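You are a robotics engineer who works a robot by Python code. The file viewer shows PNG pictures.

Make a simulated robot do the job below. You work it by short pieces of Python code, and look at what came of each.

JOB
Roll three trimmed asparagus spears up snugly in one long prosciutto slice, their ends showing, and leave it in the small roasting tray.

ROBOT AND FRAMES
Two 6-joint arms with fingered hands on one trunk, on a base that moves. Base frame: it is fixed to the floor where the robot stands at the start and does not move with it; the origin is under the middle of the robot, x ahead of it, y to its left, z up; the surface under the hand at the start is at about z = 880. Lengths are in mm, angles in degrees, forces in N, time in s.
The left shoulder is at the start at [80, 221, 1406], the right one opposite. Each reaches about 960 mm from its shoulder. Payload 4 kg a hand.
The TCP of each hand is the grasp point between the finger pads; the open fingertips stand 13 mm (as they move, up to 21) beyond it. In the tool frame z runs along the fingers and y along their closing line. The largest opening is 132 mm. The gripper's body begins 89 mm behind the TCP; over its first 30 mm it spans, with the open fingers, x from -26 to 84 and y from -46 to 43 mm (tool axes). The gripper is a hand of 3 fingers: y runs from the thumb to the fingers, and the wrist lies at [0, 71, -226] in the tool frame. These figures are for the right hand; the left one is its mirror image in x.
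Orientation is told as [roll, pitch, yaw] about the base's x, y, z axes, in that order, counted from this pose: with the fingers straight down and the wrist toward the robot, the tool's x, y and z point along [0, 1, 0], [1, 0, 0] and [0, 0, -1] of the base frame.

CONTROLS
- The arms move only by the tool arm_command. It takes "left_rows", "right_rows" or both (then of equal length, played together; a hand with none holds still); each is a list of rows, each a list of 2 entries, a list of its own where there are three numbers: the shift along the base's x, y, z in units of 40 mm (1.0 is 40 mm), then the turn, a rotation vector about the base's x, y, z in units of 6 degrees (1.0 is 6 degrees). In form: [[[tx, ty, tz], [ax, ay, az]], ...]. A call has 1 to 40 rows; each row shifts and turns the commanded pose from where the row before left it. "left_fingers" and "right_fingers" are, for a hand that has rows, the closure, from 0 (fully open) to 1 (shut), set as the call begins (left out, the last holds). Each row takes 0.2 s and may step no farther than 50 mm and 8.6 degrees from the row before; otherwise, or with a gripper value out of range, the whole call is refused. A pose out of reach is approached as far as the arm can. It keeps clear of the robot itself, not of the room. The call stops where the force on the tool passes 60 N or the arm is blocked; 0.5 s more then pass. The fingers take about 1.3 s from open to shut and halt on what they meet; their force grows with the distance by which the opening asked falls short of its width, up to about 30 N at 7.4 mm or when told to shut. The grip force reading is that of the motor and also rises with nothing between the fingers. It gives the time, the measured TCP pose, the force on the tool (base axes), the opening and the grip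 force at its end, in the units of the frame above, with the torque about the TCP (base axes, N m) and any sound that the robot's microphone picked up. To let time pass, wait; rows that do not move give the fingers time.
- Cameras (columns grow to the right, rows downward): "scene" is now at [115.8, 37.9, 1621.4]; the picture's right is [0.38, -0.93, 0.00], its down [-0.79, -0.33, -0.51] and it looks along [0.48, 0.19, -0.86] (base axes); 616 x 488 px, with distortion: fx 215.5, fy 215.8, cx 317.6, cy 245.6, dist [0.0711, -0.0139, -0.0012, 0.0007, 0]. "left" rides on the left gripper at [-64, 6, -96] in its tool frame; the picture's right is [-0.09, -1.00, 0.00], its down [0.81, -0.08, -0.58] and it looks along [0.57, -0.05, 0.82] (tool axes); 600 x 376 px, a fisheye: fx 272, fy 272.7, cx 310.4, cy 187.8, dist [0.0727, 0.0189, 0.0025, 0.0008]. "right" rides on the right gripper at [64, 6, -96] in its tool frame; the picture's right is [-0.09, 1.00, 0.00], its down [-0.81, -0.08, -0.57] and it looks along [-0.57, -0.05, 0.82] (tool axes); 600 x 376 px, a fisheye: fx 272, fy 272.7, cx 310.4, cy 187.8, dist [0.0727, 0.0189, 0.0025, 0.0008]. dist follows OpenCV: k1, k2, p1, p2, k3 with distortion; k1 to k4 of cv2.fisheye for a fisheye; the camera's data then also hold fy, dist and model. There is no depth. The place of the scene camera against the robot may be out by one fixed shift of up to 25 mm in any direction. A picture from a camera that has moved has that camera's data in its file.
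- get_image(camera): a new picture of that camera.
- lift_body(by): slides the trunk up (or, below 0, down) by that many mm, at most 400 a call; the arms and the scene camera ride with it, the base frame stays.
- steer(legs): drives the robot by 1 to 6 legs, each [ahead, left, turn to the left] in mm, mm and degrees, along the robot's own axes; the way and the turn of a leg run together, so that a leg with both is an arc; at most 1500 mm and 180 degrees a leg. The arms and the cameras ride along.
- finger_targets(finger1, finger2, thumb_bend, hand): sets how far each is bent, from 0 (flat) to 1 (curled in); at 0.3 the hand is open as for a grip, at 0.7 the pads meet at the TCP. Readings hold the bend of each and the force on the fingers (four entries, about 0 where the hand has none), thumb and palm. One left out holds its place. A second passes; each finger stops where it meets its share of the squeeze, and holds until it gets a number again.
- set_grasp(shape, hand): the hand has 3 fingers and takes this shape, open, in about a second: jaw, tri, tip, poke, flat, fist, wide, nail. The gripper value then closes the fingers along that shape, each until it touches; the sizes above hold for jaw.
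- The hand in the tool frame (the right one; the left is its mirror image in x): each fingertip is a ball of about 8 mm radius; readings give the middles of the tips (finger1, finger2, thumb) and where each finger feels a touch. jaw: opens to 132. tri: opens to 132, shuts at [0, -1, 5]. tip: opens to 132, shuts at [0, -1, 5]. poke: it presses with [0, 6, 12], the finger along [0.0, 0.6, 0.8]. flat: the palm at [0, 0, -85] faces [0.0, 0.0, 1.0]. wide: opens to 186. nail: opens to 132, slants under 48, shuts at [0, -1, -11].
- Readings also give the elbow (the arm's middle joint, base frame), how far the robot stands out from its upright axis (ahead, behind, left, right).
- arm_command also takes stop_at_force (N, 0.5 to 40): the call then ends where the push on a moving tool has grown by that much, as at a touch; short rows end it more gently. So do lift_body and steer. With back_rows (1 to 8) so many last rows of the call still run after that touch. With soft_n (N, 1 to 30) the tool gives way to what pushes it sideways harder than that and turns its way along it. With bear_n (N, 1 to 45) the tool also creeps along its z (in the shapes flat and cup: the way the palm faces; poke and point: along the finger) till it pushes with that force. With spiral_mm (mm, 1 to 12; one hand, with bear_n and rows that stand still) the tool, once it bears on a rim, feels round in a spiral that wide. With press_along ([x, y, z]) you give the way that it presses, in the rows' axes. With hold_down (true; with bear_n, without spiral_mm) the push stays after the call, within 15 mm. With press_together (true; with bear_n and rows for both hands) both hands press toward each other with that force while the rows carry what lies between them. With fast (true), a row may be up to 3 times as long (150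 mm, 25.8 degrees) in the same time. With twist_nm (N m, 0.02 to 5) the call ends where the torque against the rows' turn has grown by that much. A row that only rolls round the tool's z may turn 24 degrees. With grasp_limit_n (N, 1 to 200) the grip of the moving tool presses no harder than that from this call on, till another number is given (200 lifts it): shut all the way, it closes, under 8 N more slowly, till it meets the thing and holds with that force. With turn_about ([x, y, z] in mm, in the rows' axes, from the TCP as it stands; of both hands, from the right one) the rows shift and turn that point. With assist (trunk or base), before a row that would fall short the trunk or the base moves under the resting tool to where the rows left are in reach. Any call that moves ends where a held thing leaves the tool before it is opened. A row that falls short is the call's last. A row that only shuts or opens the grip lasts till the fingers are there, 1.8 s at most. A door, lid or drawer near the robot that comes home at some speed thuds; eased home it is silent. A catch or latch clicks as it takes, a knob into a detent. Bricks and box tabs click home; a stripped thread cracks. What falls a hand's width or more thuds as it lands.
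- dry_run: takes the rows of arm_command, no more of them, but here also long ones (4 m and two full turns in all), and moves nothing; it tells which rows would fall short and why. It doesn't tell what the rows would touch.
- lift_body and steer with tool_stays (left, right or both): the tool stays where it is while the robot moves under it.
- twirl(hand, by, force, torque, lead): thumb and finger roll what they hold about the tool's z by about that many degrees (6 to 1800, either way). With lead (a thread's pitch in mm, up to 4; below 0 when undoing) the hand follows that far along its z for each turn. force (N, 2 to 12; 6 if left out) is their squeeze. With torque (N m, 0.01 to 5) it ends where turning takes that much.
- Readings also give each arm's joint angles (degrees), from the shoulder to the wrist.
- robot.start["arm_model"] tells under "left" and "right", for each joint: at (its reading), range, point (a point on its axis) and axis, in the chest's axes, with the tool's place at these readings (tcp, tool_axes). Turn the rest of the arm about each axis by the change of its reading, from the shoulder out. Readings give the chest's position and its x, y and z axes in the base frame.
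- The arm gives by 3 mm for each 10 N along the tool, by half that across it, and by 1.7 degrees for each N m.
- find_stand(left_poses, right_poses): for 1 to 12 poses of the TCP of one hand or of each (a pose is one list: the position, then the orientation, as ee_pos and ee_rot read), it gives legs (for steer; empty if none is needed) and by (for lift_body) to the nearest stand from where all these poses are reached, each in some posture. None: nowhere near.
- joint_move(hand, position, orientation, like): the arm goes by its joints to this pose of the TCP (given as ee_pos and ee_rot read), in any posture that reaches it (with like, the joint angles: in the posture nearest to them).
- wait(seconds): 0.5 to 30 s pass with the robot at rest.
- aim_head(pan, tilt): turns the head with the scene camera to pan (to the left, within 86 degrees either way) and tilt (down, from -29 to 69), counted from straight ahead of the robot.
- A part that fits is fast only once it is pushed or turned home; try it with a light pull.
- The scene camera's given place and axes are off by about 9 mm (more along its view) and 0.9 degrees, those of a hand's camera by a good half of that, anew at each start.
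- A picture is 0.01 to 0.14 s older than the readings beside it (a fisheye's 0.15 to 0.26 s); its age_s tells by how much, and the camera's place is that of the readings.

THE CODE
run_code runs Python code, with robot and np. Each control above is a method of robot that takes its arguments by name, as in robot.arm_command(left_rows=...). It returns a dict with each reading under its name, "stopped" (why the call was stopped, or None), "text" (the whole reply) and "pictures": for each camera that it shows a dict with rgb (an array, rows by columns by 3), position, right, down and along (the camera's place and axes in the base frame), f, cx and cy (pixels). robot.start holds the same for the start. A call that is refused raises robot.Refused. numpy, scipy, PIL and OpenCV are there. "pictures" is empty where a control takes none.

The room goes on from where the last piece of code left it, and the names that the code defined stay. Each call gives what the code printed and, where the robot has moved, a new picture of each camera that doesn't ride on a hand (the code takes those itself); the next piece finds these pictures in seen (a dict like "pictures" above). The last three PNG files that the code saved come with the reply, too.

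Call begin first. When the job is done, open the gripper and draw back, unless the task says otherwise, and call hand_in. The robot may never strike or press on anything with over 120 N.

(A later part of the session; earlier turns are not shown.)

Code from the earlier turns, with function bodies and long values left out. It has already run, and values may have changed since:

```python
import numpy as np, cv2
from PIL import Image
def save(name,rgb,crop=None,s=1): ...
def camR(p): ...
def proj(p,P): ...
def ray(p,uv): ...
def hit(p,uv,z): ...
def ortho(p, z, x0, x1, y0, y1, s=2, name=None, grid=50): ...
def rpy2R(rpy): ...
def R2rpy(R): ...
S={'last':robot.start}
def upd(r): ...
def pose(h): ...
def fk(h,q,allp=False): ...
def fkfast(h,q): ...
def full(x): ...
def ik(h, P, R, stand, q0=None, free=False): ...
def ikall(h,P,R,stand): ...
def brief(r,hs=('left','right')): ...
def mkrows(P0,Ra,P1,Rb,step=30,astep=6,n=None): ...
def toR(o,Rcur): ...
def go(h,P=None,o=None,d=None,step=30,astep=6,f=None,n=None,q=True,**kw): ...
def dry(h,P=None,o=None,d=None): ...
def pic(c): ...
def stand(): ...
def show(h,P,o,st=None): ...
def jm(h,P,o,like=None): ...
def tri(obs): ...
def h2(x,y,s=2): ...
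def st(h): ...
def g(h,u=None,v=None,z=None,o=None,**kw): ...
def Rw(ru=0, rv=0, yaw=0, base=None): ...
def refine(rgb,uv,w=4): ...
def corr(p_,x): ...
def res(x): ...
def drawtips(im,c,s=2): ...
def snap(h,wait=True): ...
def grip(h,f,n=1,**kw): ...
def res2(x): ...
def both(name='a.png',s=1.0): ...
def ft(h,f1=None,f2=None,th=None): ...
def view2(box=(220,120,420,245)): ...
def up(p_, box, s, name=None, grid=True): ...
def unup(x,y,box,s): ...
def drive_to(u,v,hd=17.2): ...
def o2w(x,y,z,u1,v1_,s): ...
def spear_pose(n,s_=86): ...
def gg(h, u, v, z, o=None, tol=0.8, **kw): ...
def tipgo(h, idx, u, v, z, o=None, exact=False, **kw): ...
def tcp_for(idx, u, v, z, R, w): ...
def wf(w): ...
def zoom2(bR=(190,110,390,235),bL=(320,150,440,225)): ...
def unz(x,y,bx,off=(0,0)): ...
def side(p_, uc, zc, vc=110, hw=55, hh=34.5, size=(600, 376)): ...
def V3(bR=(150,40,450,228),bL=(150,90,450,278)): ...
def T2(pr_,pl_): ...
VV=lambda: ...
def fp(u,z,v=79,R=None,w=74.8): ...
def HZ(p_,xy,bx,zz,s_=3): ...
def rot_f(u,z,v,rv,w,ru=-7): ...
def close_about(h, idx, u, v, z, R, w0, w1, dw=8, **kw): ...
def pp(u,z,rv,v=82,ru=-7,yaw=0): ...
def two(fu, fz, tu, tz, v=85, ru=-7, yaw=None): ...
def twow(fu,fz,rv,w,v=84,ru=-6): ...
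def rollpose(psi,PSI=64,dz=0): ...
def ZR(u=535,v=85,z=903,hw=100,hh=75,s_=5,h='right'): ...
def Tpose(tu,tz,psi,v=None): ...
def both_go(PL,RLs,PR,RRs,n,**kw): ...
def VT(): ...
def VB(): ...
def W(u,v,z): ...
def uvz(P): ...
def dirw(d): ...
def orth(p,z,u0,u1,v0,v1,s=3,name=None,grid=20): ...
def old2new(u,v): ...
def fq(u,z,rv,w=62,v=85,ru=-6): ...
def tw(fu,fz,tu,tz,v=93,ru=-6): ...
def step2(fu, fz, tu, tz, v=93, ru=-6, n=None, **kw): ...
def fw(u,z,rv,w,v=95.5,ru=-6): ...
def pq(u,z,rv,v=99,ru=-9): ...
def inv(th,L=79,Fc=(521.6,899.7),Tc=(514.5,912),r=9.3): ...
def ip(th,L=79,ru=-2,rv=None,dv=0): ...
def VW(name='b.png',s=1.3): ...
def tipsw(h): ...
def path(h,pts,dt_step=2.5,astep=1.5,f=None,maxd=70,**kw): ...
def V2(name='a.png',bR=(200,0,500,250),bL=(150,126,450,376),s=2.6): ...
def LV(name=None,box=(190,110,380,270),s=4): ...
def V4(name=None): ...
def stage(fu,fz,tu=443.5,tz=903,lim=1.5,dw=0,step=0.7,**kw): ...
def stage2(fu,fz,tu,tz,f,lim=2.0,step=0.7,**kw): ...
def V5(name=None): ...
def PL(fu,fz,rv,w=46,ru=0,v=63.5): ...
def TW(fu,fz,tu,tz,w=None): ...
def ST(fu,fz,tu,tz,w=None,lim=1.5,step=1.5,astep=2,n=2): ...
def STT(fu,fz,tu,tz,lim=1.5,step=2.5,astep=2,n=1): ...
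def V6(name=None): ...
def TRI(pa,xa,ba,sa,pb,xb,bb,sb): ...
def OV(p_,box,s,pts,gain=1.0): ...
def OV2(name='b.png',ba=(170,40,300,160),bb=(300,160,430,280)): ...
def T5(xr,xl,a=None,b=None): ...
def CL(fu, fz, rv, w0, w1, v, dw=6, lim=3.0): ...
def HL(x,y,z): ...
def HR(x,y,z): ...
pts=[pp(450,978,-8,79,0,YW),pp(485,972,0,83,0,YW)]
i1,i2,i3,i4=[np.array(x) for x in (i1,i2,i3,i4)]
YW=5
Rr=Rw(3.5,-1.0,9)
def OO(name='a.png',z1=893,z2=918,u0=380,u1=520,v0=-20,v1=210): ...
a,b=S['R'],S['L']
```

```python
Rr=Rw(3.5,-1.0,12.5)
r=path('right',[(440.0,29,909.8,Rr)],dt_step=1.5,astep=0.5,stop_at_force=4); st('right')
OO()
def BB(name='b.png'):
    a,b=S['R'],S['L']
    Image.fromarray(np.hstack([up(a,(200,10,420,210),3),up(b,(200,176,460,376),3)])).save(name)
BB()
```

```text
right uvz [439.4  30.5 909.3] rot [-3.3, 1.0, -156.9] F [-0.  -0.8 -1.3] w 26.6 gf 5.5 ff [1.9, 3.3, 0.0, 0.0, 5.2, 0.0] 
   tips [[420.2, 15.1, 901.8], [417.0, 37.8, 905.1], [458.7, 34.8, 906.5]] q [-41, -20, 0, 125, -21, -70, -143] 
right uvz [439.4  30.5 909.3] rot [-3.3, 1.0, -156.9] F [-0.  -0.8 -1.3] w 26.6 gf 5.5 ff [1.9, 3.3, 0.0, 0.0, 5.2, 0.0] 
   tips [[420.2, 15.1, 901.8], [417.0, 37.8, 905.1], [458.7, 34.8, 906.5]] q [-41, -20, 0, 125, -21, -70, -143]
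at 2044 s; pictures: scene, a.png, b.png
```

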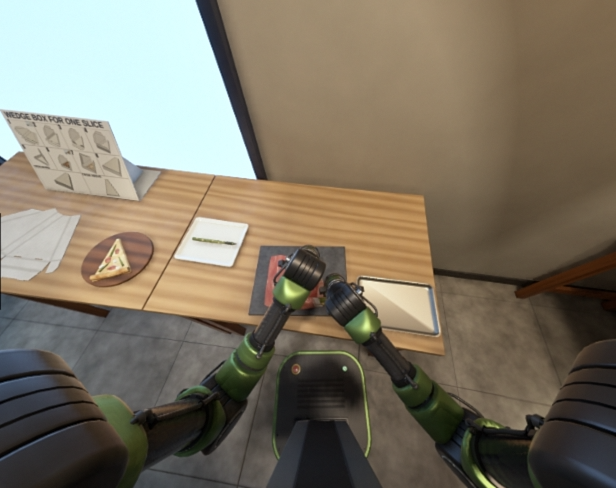

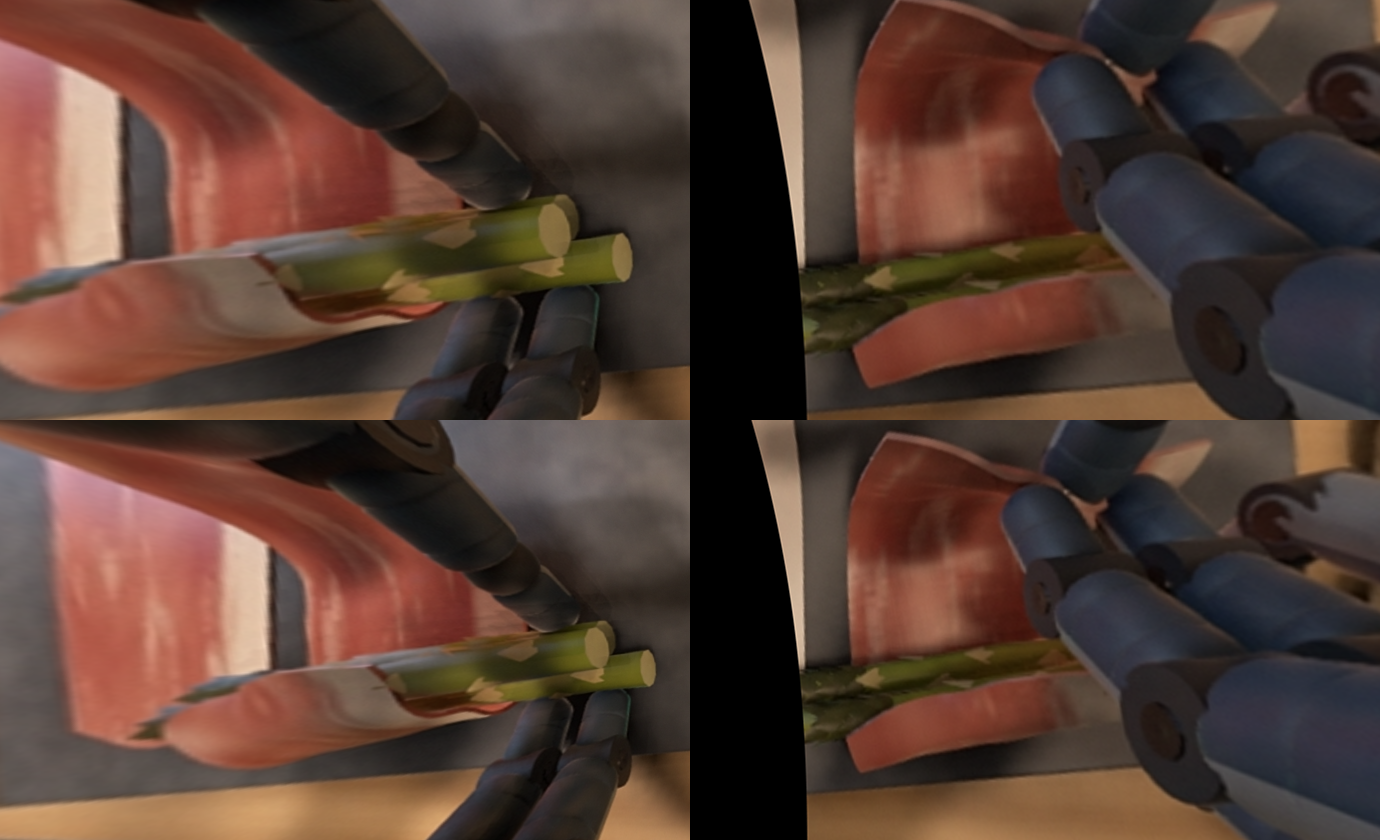

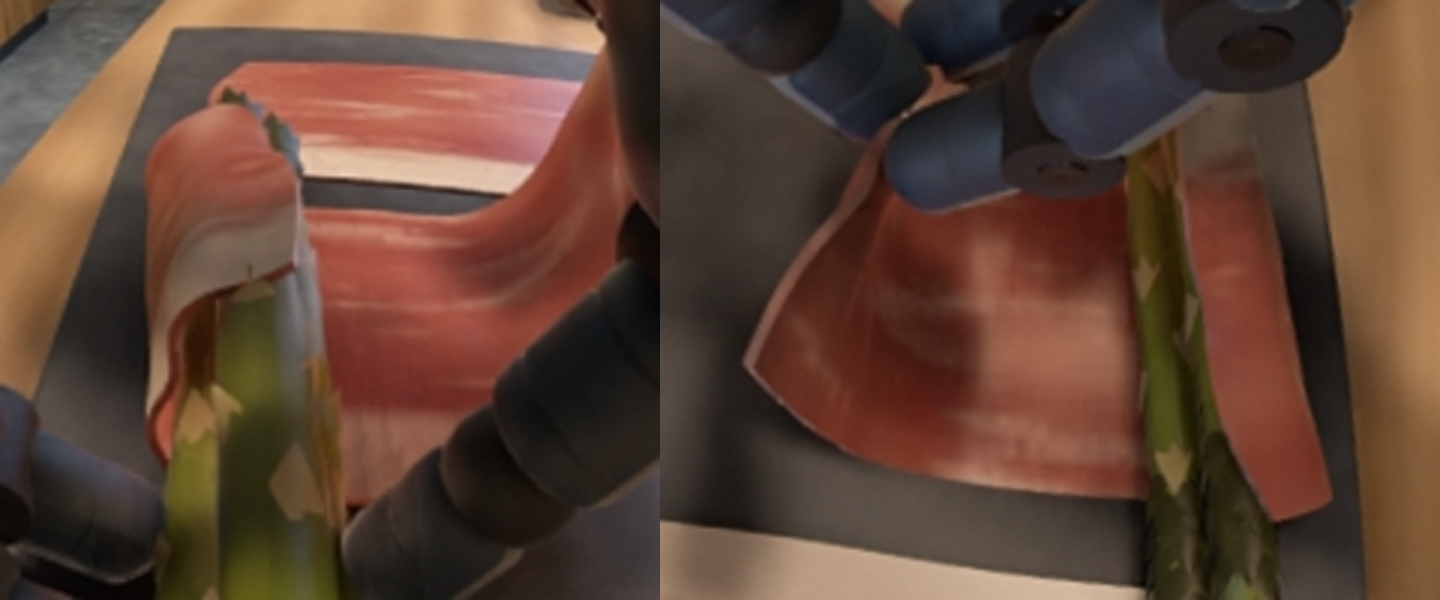

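```python
pts=[pp(455,975,2,110,0,6),pp(422,968,5,113,0,7),pp(400,952,8,116,0,7),pp(394,938,10,118,0,7)]
for p in pts[-1:]: dry('left',W(*p[:3]),p[3])
r=path('left',pts,dt_step=3,astep=1.5); st('left'); st('right')
def VV2(name='a.png'):
    a=snap('right'); b=snap('left',False); S['R'],S['L']=a,b
    Image.fromarray(np.hstack([up(a,(190,0,430,220),3),up(b,(170,156,430,376),3)])).save(name)
VV2()
```

```text
every row is in reach
left fingertips at the last pose, as now bent (base frame): [[331.0, 263.0, 938.0], [339.0, 240.0, 937.0], [346.0, 255.0, 937.0]]
left uvz [394.5 118.7 942.9] rot [-0.3, -9.9, -162.5] F [-0.8 -0.1  0. ] w 0.2 gf 3.0 ff [0.1, 0.0, 0.1, 0.0, 0.0, 0.0] 
   tips [[387.4, 130.0, 937.7], [391.0, 106.6, 936.8], [399.5, 120.0, 936.9]] q [-41, -17, 0, 130, -19, -90, -144] 
left uvz [394.5 118.7 942.9] rot [-0.3, -9.9, -162.5] F [-0.8 -0.1  0. ] w 0.2 gf 3.0 ff [0.1, 0.0, 0.1, 0.0, 0.0, 0.0] 
   tips [[387.4, 130.0, 937.7], [391.0, 106.6, 936.8], [399.5, 120.0, 936.9]] q [-41, -17, 0, 130, -19, -90, -144] 
right uvz [439.1  30.6 909.4] rot [-3.3, 1.0, -156.9] F [-0.  -0.8 -0.2] w 26.6 gf 5.4 ff [1.8, 3.4, 0.0, 0.0, 5.2, 0.0] 
   tips [[419.9, 15.3, 901.9], [416.8, 38.0, 905.2], [458.4, 34.9, 906.6]] q [-41, -20, 0, 125, -21, -70, -143]
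at 2056 s; pictures: scene, a.png
```

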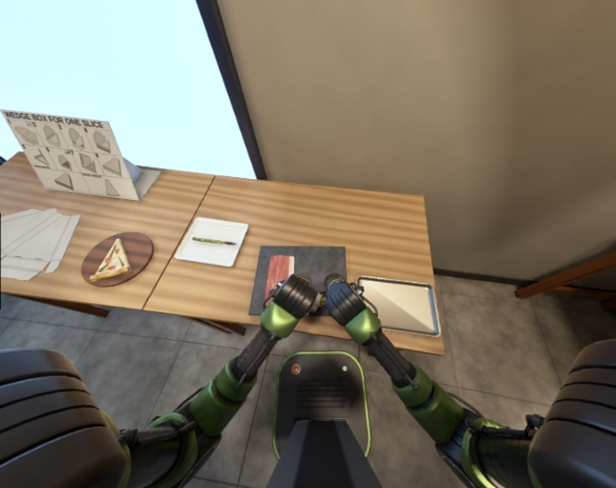

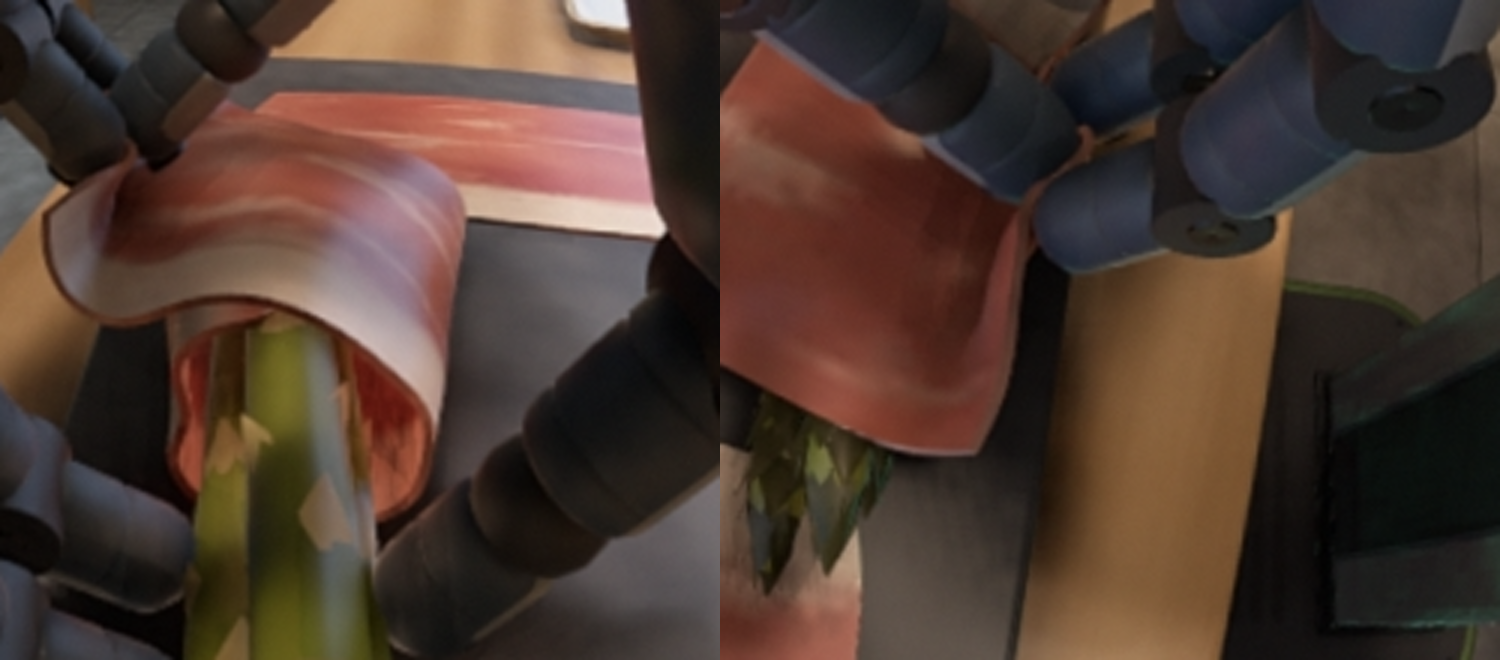

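```python
pts=[pp(396,926,10,120,0,7),pp(404,926,10,120,0,7),pp(412,929.5,10,120,0,6)]
r=path('left',pts,dt_step=1.5,astep=1.5,stop_at_force=2.5); st('left'); st('right')
VV2()
```

```text
left uvz [413.3 119.8 934.6] rot [0.2, -10.0, -163.7] F [ 0.6 -0.4 -0.5] w 0.2 gf 3.5 ff [0.1, 0.0, 0.0, 0.0, 0.1, 0.0] 
   tips [[406.5, 131.2, 929.3], [409.5, 107.7, 928.6], [418.3, 120.9, 928.6]] q [-38, -15, 0, 127, -17, -88, -146] 
left uvz [413.3 119.8 934.6] rot [0.2, -10.0, -163.7] F [ 0.6 -0.4 -0.5] w 0.2 gf 3.5 ff [0.1, 0.0, 0.0, 0.0, 0.1, 0.0] 
   tips [[406.5, 131.2, 929.3], [409.5, 107.7, 928.6], [418.3, 120.9, 928.6]] q [-38, -15, 0, 127, -17, -88, -146] 
right uvz [439.2  30.6 909.3] rot [-3.3, 1.0, -157.0] F [-0.1 -0.3 -0.2] w 26.4 gf 6.1 ff [1.6, 2.9, 0.0, 0.0, 4.9, 0.0] 
   tips [[420.0, 15.3, 901.8], [416.9, 38.0, 905.1], [458.5, 34.9, 906.5]] q [-41, -20, 0, 125, -21, -70, -143]
at 2064 s; pictures: scene, a.png
```

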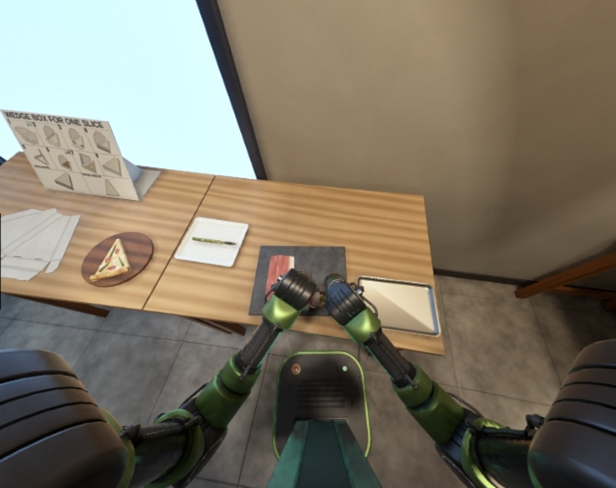

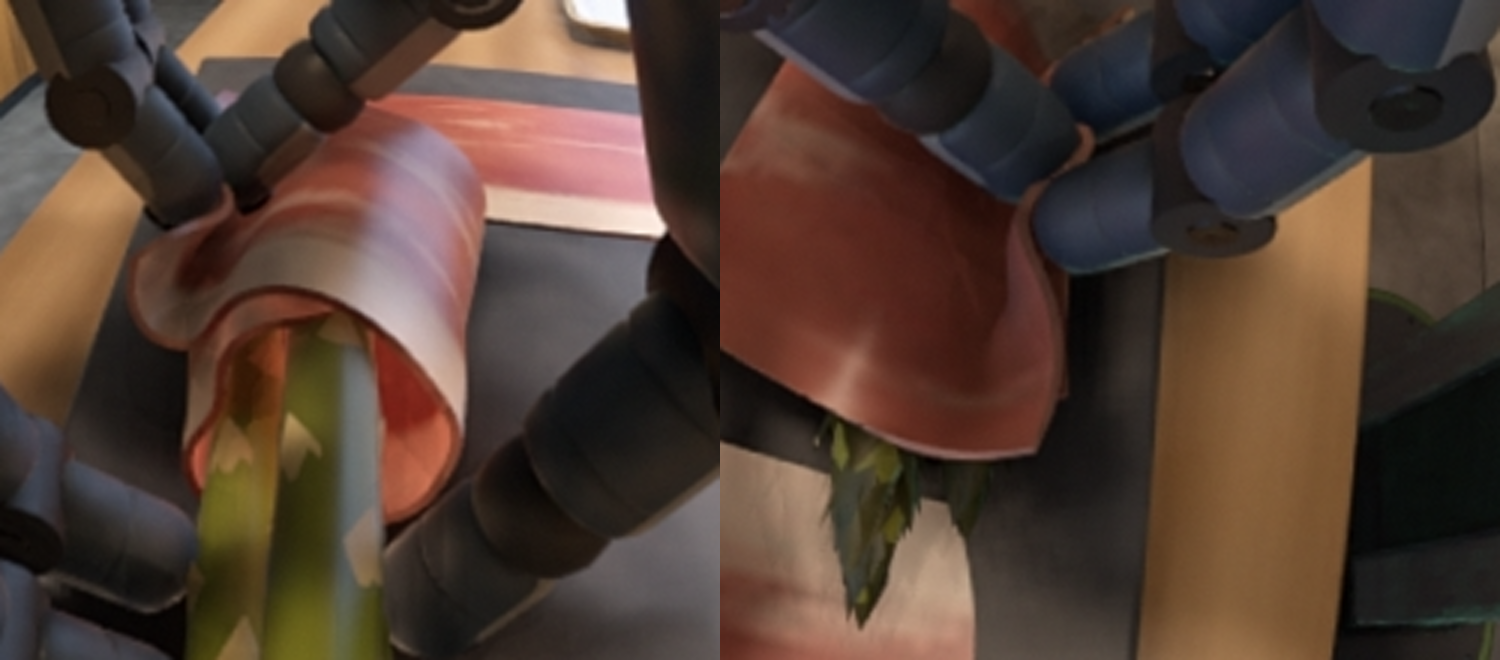

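```python
a=S['R']
Image.fromarray(up(a,(210,100,390,320),4)).save('a.png')
print(S['last']['right_touch'], S['last']['right_fingertips'])
```

```text
[[12.1, 16.1, 6.1], [-10.9, 13.3, 4.9], [-0.2, -12.7, 3.0]] [[11.2, 22.2, 6.5], [-11.8, 20.3, 4.5], [0.2, -19.7, 3.1]]
at 2064 s; pictures: a.png
```

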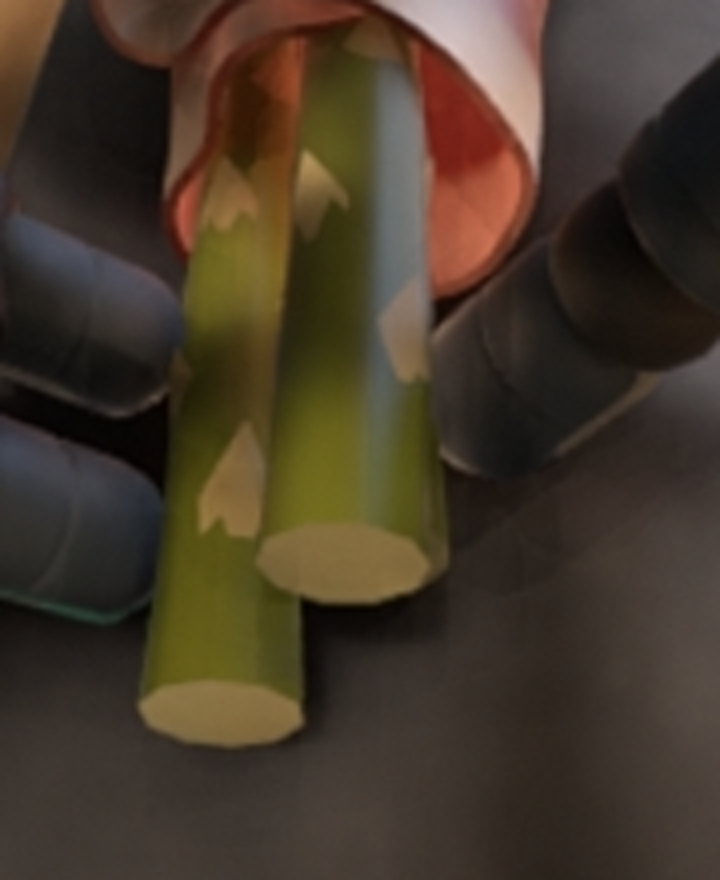

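```python
b=S['L']; bx=(185,280,275,376)
Image.fromarray(OV(b,bx,8,[],2.0)).save('a.png')
bb=(170,156,430,376)
for n_,x,y,z in [('T tip',860,625,911),('T tip',860,625,898),('R tip',965,530,898),('T body',868,470,911)]:
    print(n_,HZ(b,(x-720,y),bb,z,3))
print(uvz(b['position']))
```

```text
T tip [424.3 192.4 911. ]
T tip [425. 193. 898.]
R tip [413.2 175.  898. ]
T body [429.  171.4 911. ]
[ 417.10926735  186.59345084 1033.33596524]
at 2064 s; pictures: a.png
```

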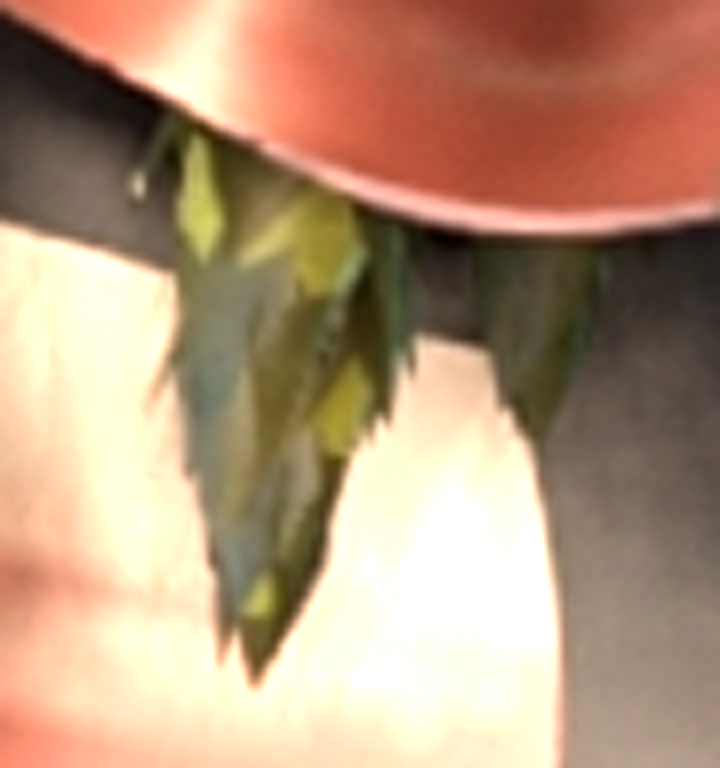

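```python
pts=[pp(406,927.5,10,120,0,6)]
r=path('left',pts,dt_step=1.2,astep=1.5); st('left'); st('right')
VV2()
```

```text
left uvz [406.5 118.1 931.3] rot [-0.4, -10.1, -163.2] F [ 0.6 -0.4  0. ] w 0.2 gf 3.7 ff [0.0, 0.0, 0.0, 0.0, 0.0, 0.1] 
   tips [[399.5, 129.4, 926.1], [402.8, 105.9, 925.2], [411.4, 119.2, 925.3]] q [-39, -16, 0, 128, -18, -88, -145] 
left uvz [406.5 118.1 931.3] rot [-0.4, -10.1, -163.2] F [ 0.6 -0.4  0. ] w 0.2 gf 3.7 ff [0.0, 0.0, 0.0, 0.0, 0.0, 0.1] 
   tips [[399.5, 129.4, 926.1], [402.8, 105.9, 925.2], [411.4, 119.2, 925.3]] q [-39, -16, 0, 128, -18, -88, -145] 
right uvz [439.1  30.6 909.3] rot [-3.3, 1.0, -156.9] F [0.2 0.1 0.4] w 26.3 gf 5.2 ff [1.8, 3.4, 0.0, 0.1, 5.3, 0.0] 
   tips [[419.9, 15.3, 901.8], [416.8, 38.0, 905.1], [458.4, 34.9, 906.5]] q [-41, -20, 0, 125, -21, -70, -143]
at 2068 s; pictures: scene, a.png
```

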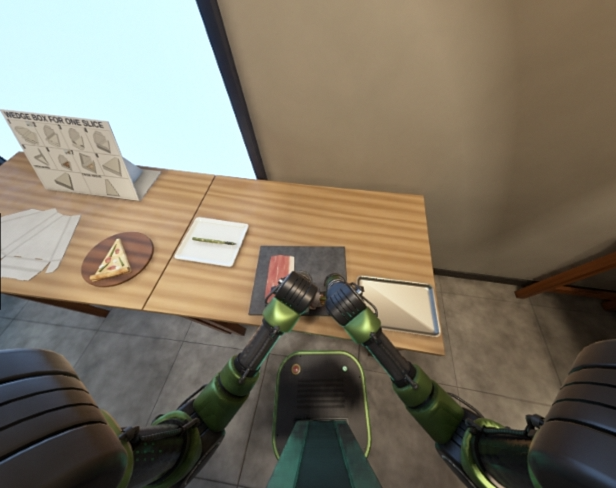

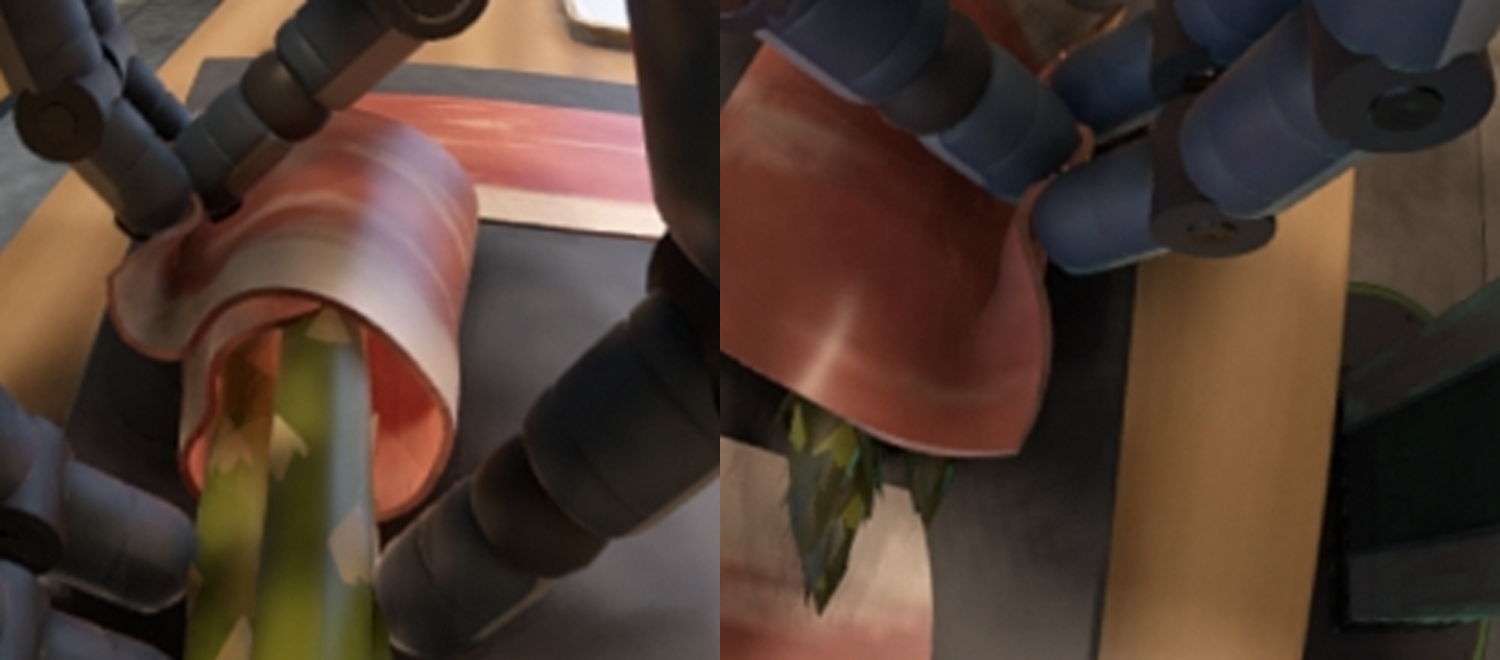

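```python
pts=[pp(399,928,10,118,0,6)]
r=path('left',pts,dt_step=1.2,astep=1.5); st('left'); st('right')
VV2()
b=S['L']; Image.fromarray(np.hstack([OV(b,(165,280,255,376),7,[],2.0),up(S['R'],(210,90,390,330),2.8)])).save('b.png')
```

```text
left uvz [399.6 119.  933.4] rot [0.2, -10.2, -163.7] F [0.2 0.3 0.2] w 0.2 gf 3.6 ff [0.1, 0.1, 0.0, 0.0, 0.1, 0.1] 
   tips [[392.7, 130.4, 928.1], [395.7, 106.9, 927.4], [404.5, 120.1, 927.4]] q [-39, -17, 0, 129, -18, -88, -145] 
left uvz [399.6 119.  933.4] rot [0.2, -10.2, -163.7] F [0.2 0.3 0.2] w 0.2 gf 3.6 ff [0.1, 0.1, 0.0, 0.0, 0.1, 0.1] 
   tips [[392.7, 130.4, 928.1], [395.7, 106.9, 927.4], [404.5, 120.1, 927.4]] q [-39, -17, 0, 129, -18, -88, -145] 
right uvz [439.1  30.6 909.4] rot [-3.3, 1.0, -156.9] F [ 0.7 -0.3  0.1] w 26.3 gf 5.5 ff [1.8, 3.4, 0.1, 0.0, 5.4, 0.0] 
   tips [[419.9, 15.3, 901.9], [416.8, 38.0, 905.2], [458.4, 34.9, 906.6]] q [-41, -20, 0, 125, -21, -70, -143]
at 2073 s; pictures: scene, a.png, b.png
```

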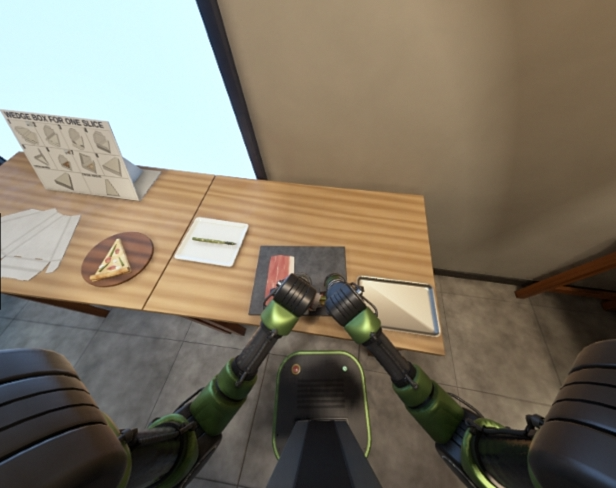

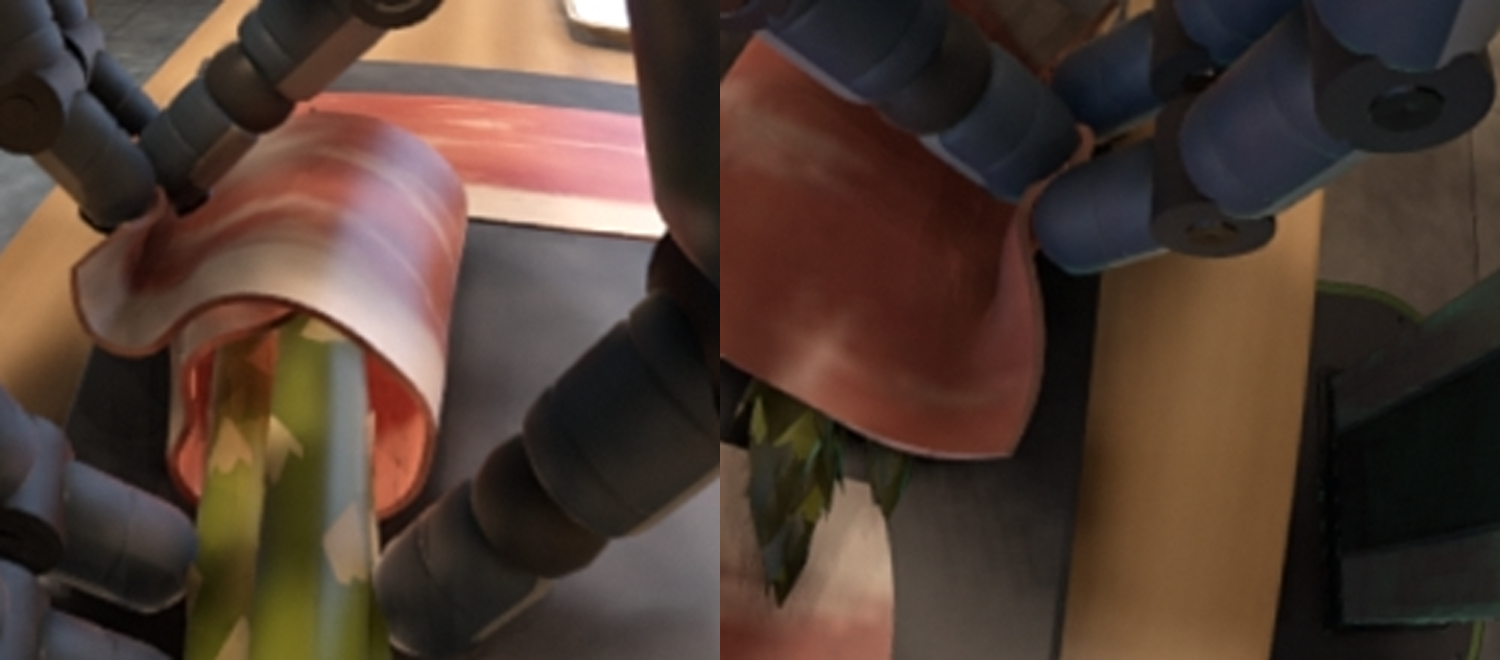

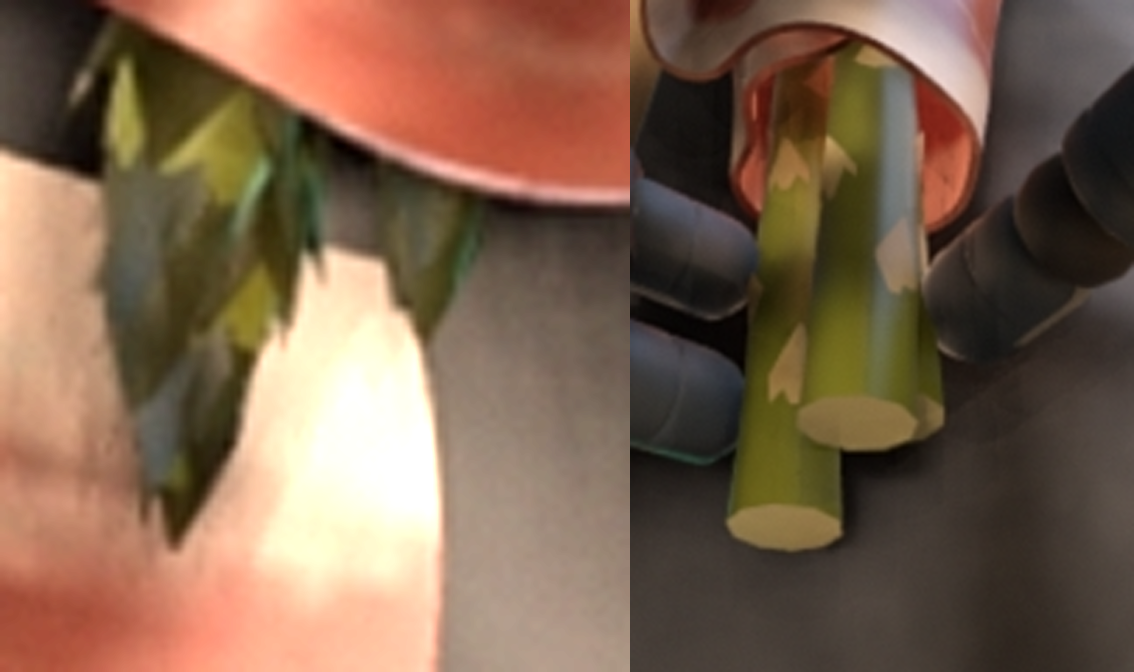

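```python
pts=[pp(403,929,10,118,0,6),pp(408,945,8,116,0,6),pp(425,968,5,110,0,6),pp(455,975,2,106,0,5),pp(485,972,0,104,0,5)]
r=path('left',pts,dt_step=2.5,astep=1.5); st('left'); st('right')
OO(); BB()
```

```text
left uvz [485.9 105.1 976.4] rot [-0.2, 0.0, -164.6] F [-0.1 -0.2 -0.5] w 0.2 gf 3.1 ff [0.0, 0.0, 0.1, 0.1, 0.1, 0.0] 
   tips [[481.0, 116.1, 970.9], [483.0, 93.1, 969.6], [491.8, 106.2, 971.4]] q [-38, -7, 0, 126, -22, -85, -149] 
left uvz [485.9 105.1 976.4] rot [-0.2, 0.0, -164.6] F [-0.1 -0.2 -0.5] w 0.2 gf 3.1 ff [0.0, 0.0, 0.1, 0.1, 0.1, 0.0] 
   tips [[481.0, 116.1, 970.9], [483.0, 93.1, 969.6], [491.8, 106.2, 971.4]] q [-38, -7, 0, 126, -22, -85, -149] 
right uvz [439.3  30.6 909.3] rot [-3.3, 1.0, -156.9] F [ 0.  -0.5 -0.5] w 26.3 gf 5.1 ff [1.9, 3.4, 0.1, 0.0, 5.2, 0.1] 
   tips [[420.1, 15.2, 901.8], [417.0, 37.9, 905.1], [458.6, 34.9, 906.5]] q [-41, -20, 0, 125, -21, -70, -143]
at 2087 s; pictures: scene, a.png, b.png
```

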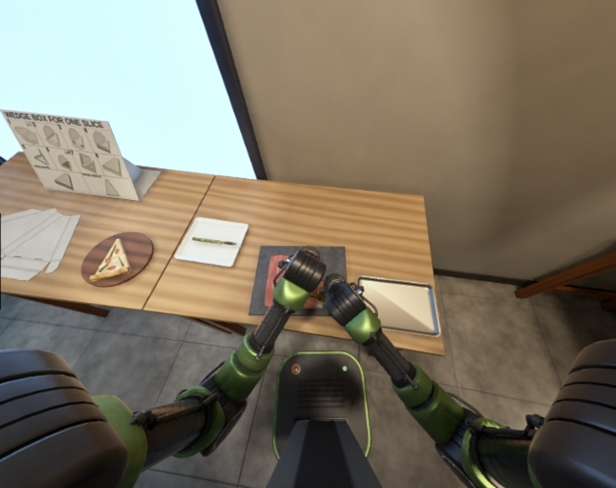

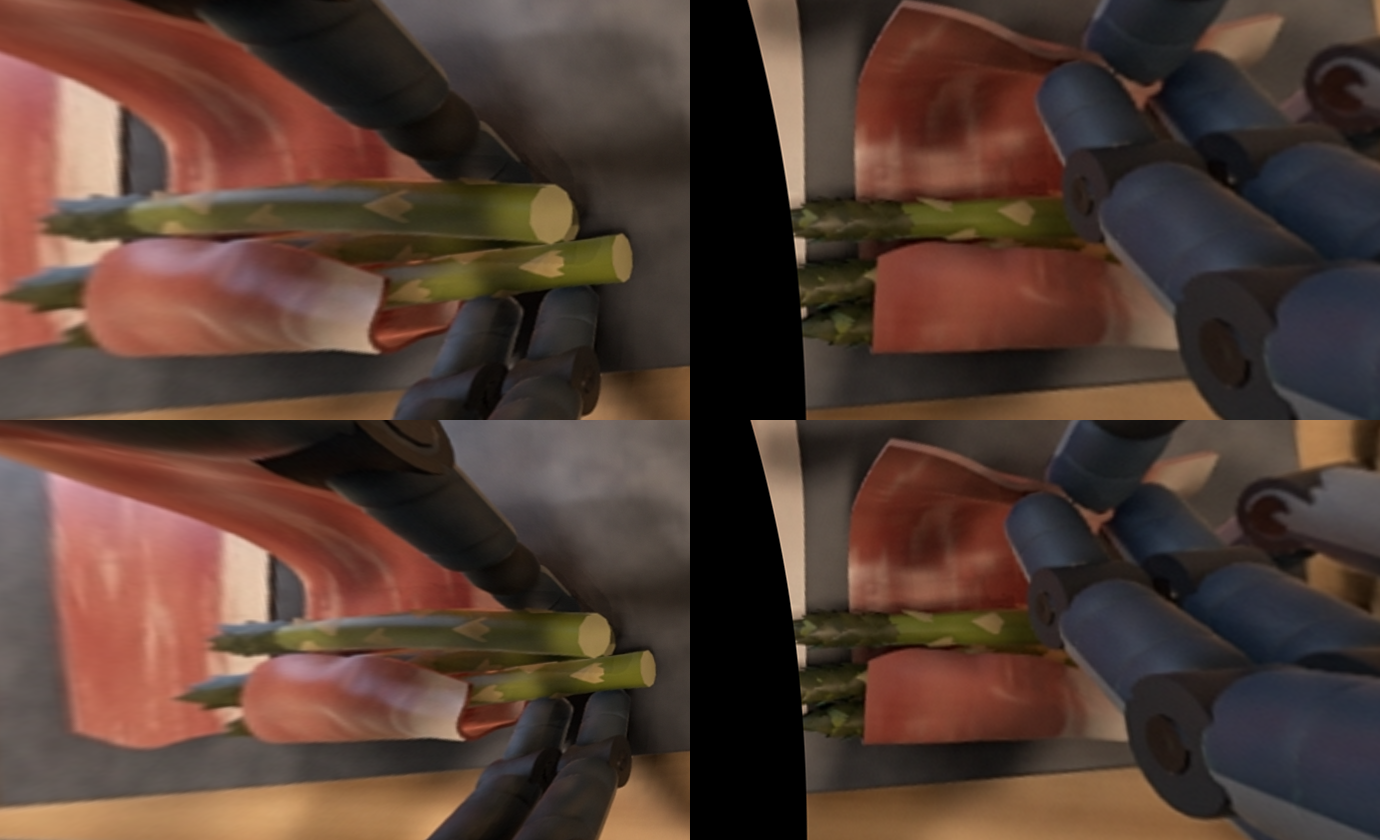

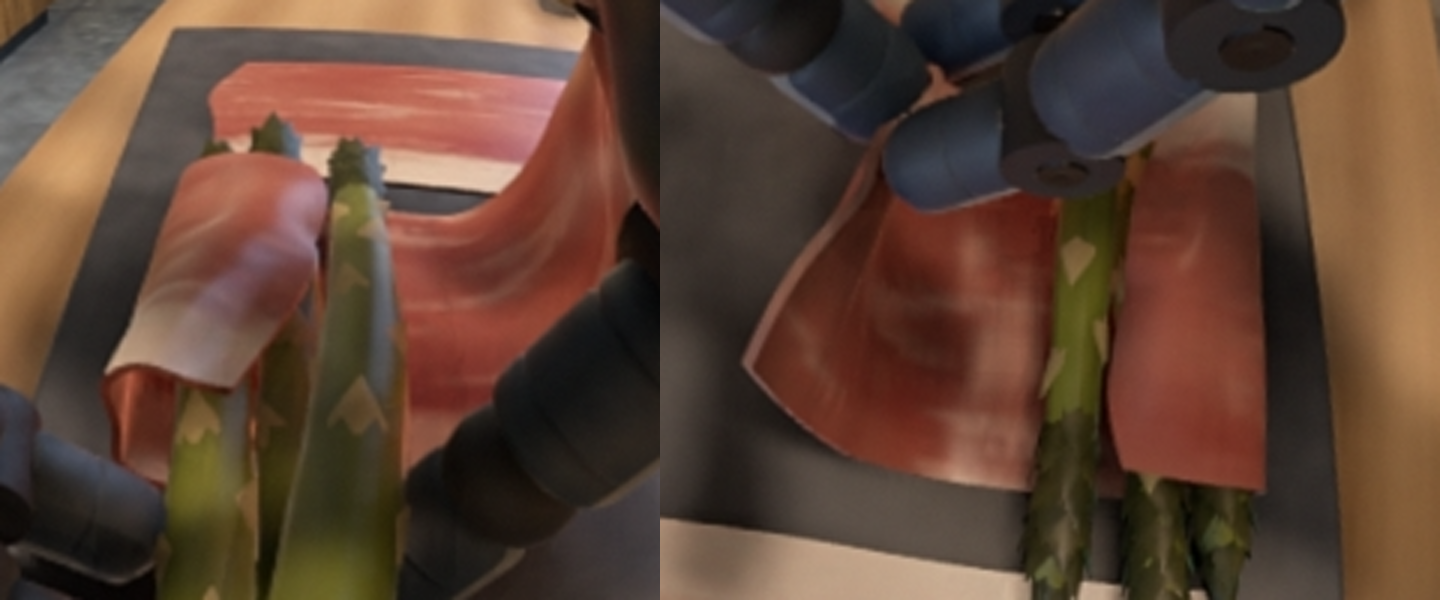

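```python
Rr=Rw(3.5,-1.0,5)
r=path('right',[(429.5,29.5,909.5,Rr)],dt_step=1.2,astep=0.6,stop_at_force=4); st('right')
OO(); BB()
```

```text
right uvz [431.1  30.6 909. ] rot [-3.6, 0.5, -164.5] F [-0.1 -0.9 -0.1] w 26.3 gf 5.7 ff [1.9, 3.5, 0.0, 0.0, 5.3, 0.0] 
   tips [[410.0, 18.0, 901.6], [409.8, 40.9, 905.1], [450.7, 32.3, 906.1]] q [-44, -20, 0, 126, -27, -74, -133] 
right uvz [431.1  30.6 909. ] rot [-3.6, 0.5, -164.5] F [-0.1 -0.9 -0.1] w 26.3 gf 5.7 ff [1.9, 3.5, 0.0, 0.0, 5.3, 0.0] 
   tips [[410.0, 18.0, 901.6], [409.8, 40.9, 905.1], [450.7, 32.3, 906.1]] q [-44, -20, 0, 126, -27, -74, -133]
at 2094 s; pictures: scene, a.png, b.png
```

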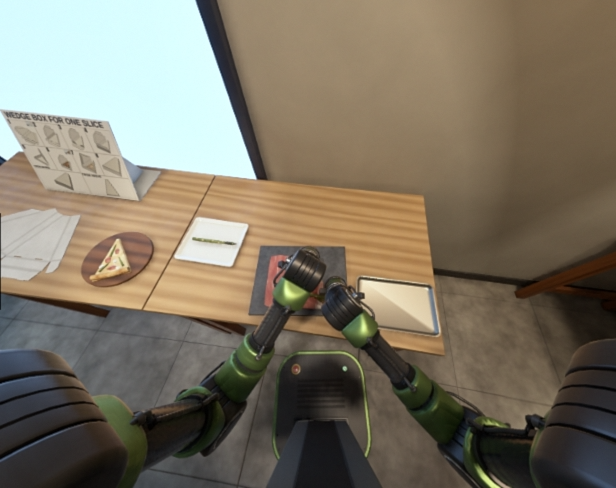

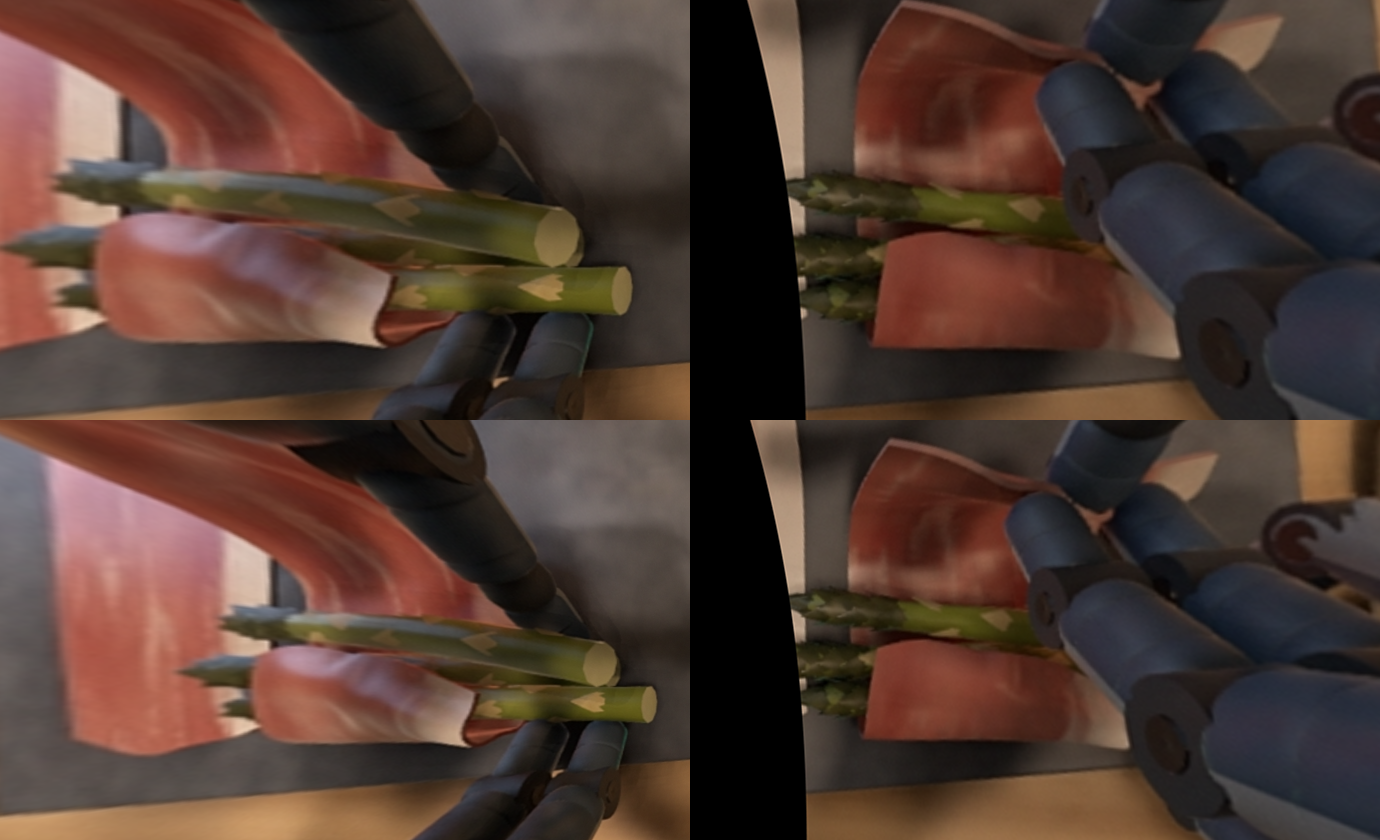

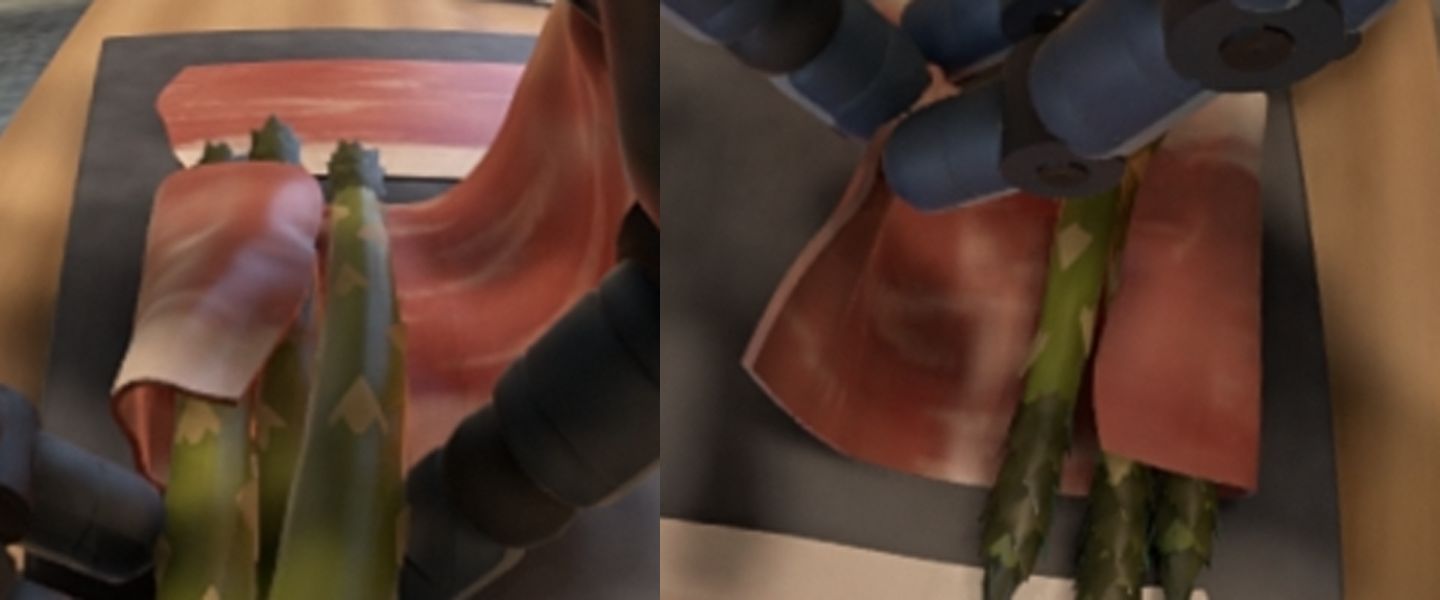

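```python
pts=[pp(515,960,8,103,0,3),pp(540,938,15,102,0,2),pp(550,928,18,102,0,1)]
dry('left',W(*pts[-1][:3]),pts[-1][3])
r=path('left',pts,dt_step=3,astep=1.5); st('left'); st('right')
def RV(name='a.png'):
    a=snap('right'); b=snap('left',False); S['R'],S['L']=a,b
    Image.fromarray(np.hstack([up(a,(200,10,420,230),3),cv2.resize(up(b,(200,126,560,376),1),(950,660),interpolation=cv2.INTER_CUBIC)])).save(name)
RV()
```

```text
every row is in reach
left fingertips at the last pose, as now bent (base frame): [[490.0, 276.0, 927.0], [494.0, 253.0, 926.0], [503.0, 267.0, 925.0]]
left uvz [551.1 101.  932. ] rot [0.2, -17.7, -168.1] F [-1.3 -0.7  0.2] w 0.2 gf 3.1 ff [0.0, 0.0, 0.0, 0.1, 0.1, 0.0] 
   tips [[545.4, 112.3, 927.9], [545.6, 89.2, 926.7], [555.3, 101.7, 925.4]] q [-28, 9, 0, 102, -8, -90, -159] 
left uvz [551.1 101.  932. ] rot [0.2, -17.7, -168.1] F [-1.3 -0.7  0.2] w 0.2 gf 3.1 ff [0.0, 0.0, 0.0, 0.1, 0.1, 0.0] 
   tips [[545.4, 112.3, 927.9], [545.6, 89.2, 926.7], [555.3, 101.7, 925.4]] q [-28, 9, 0, 102, -8, -90, -159] 
right uvz [431.1  30.5 909.1] rot [-3.7, 0.5, -164.5] F [-0.2  0.  -0.6] w 26.3 gf 5.8 ff [1.8, 3.5, 0.0, 0.0, 5.2, 0.0] 
   tips [[410.0, 17.9, 901.7], [409.8, 40.8, 905.2], [450.7, 32.2, 906.2]] q [-44, -20, 0, 126, -27, -74, -133]
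at 2103 s; pictures: scene, a.png
```

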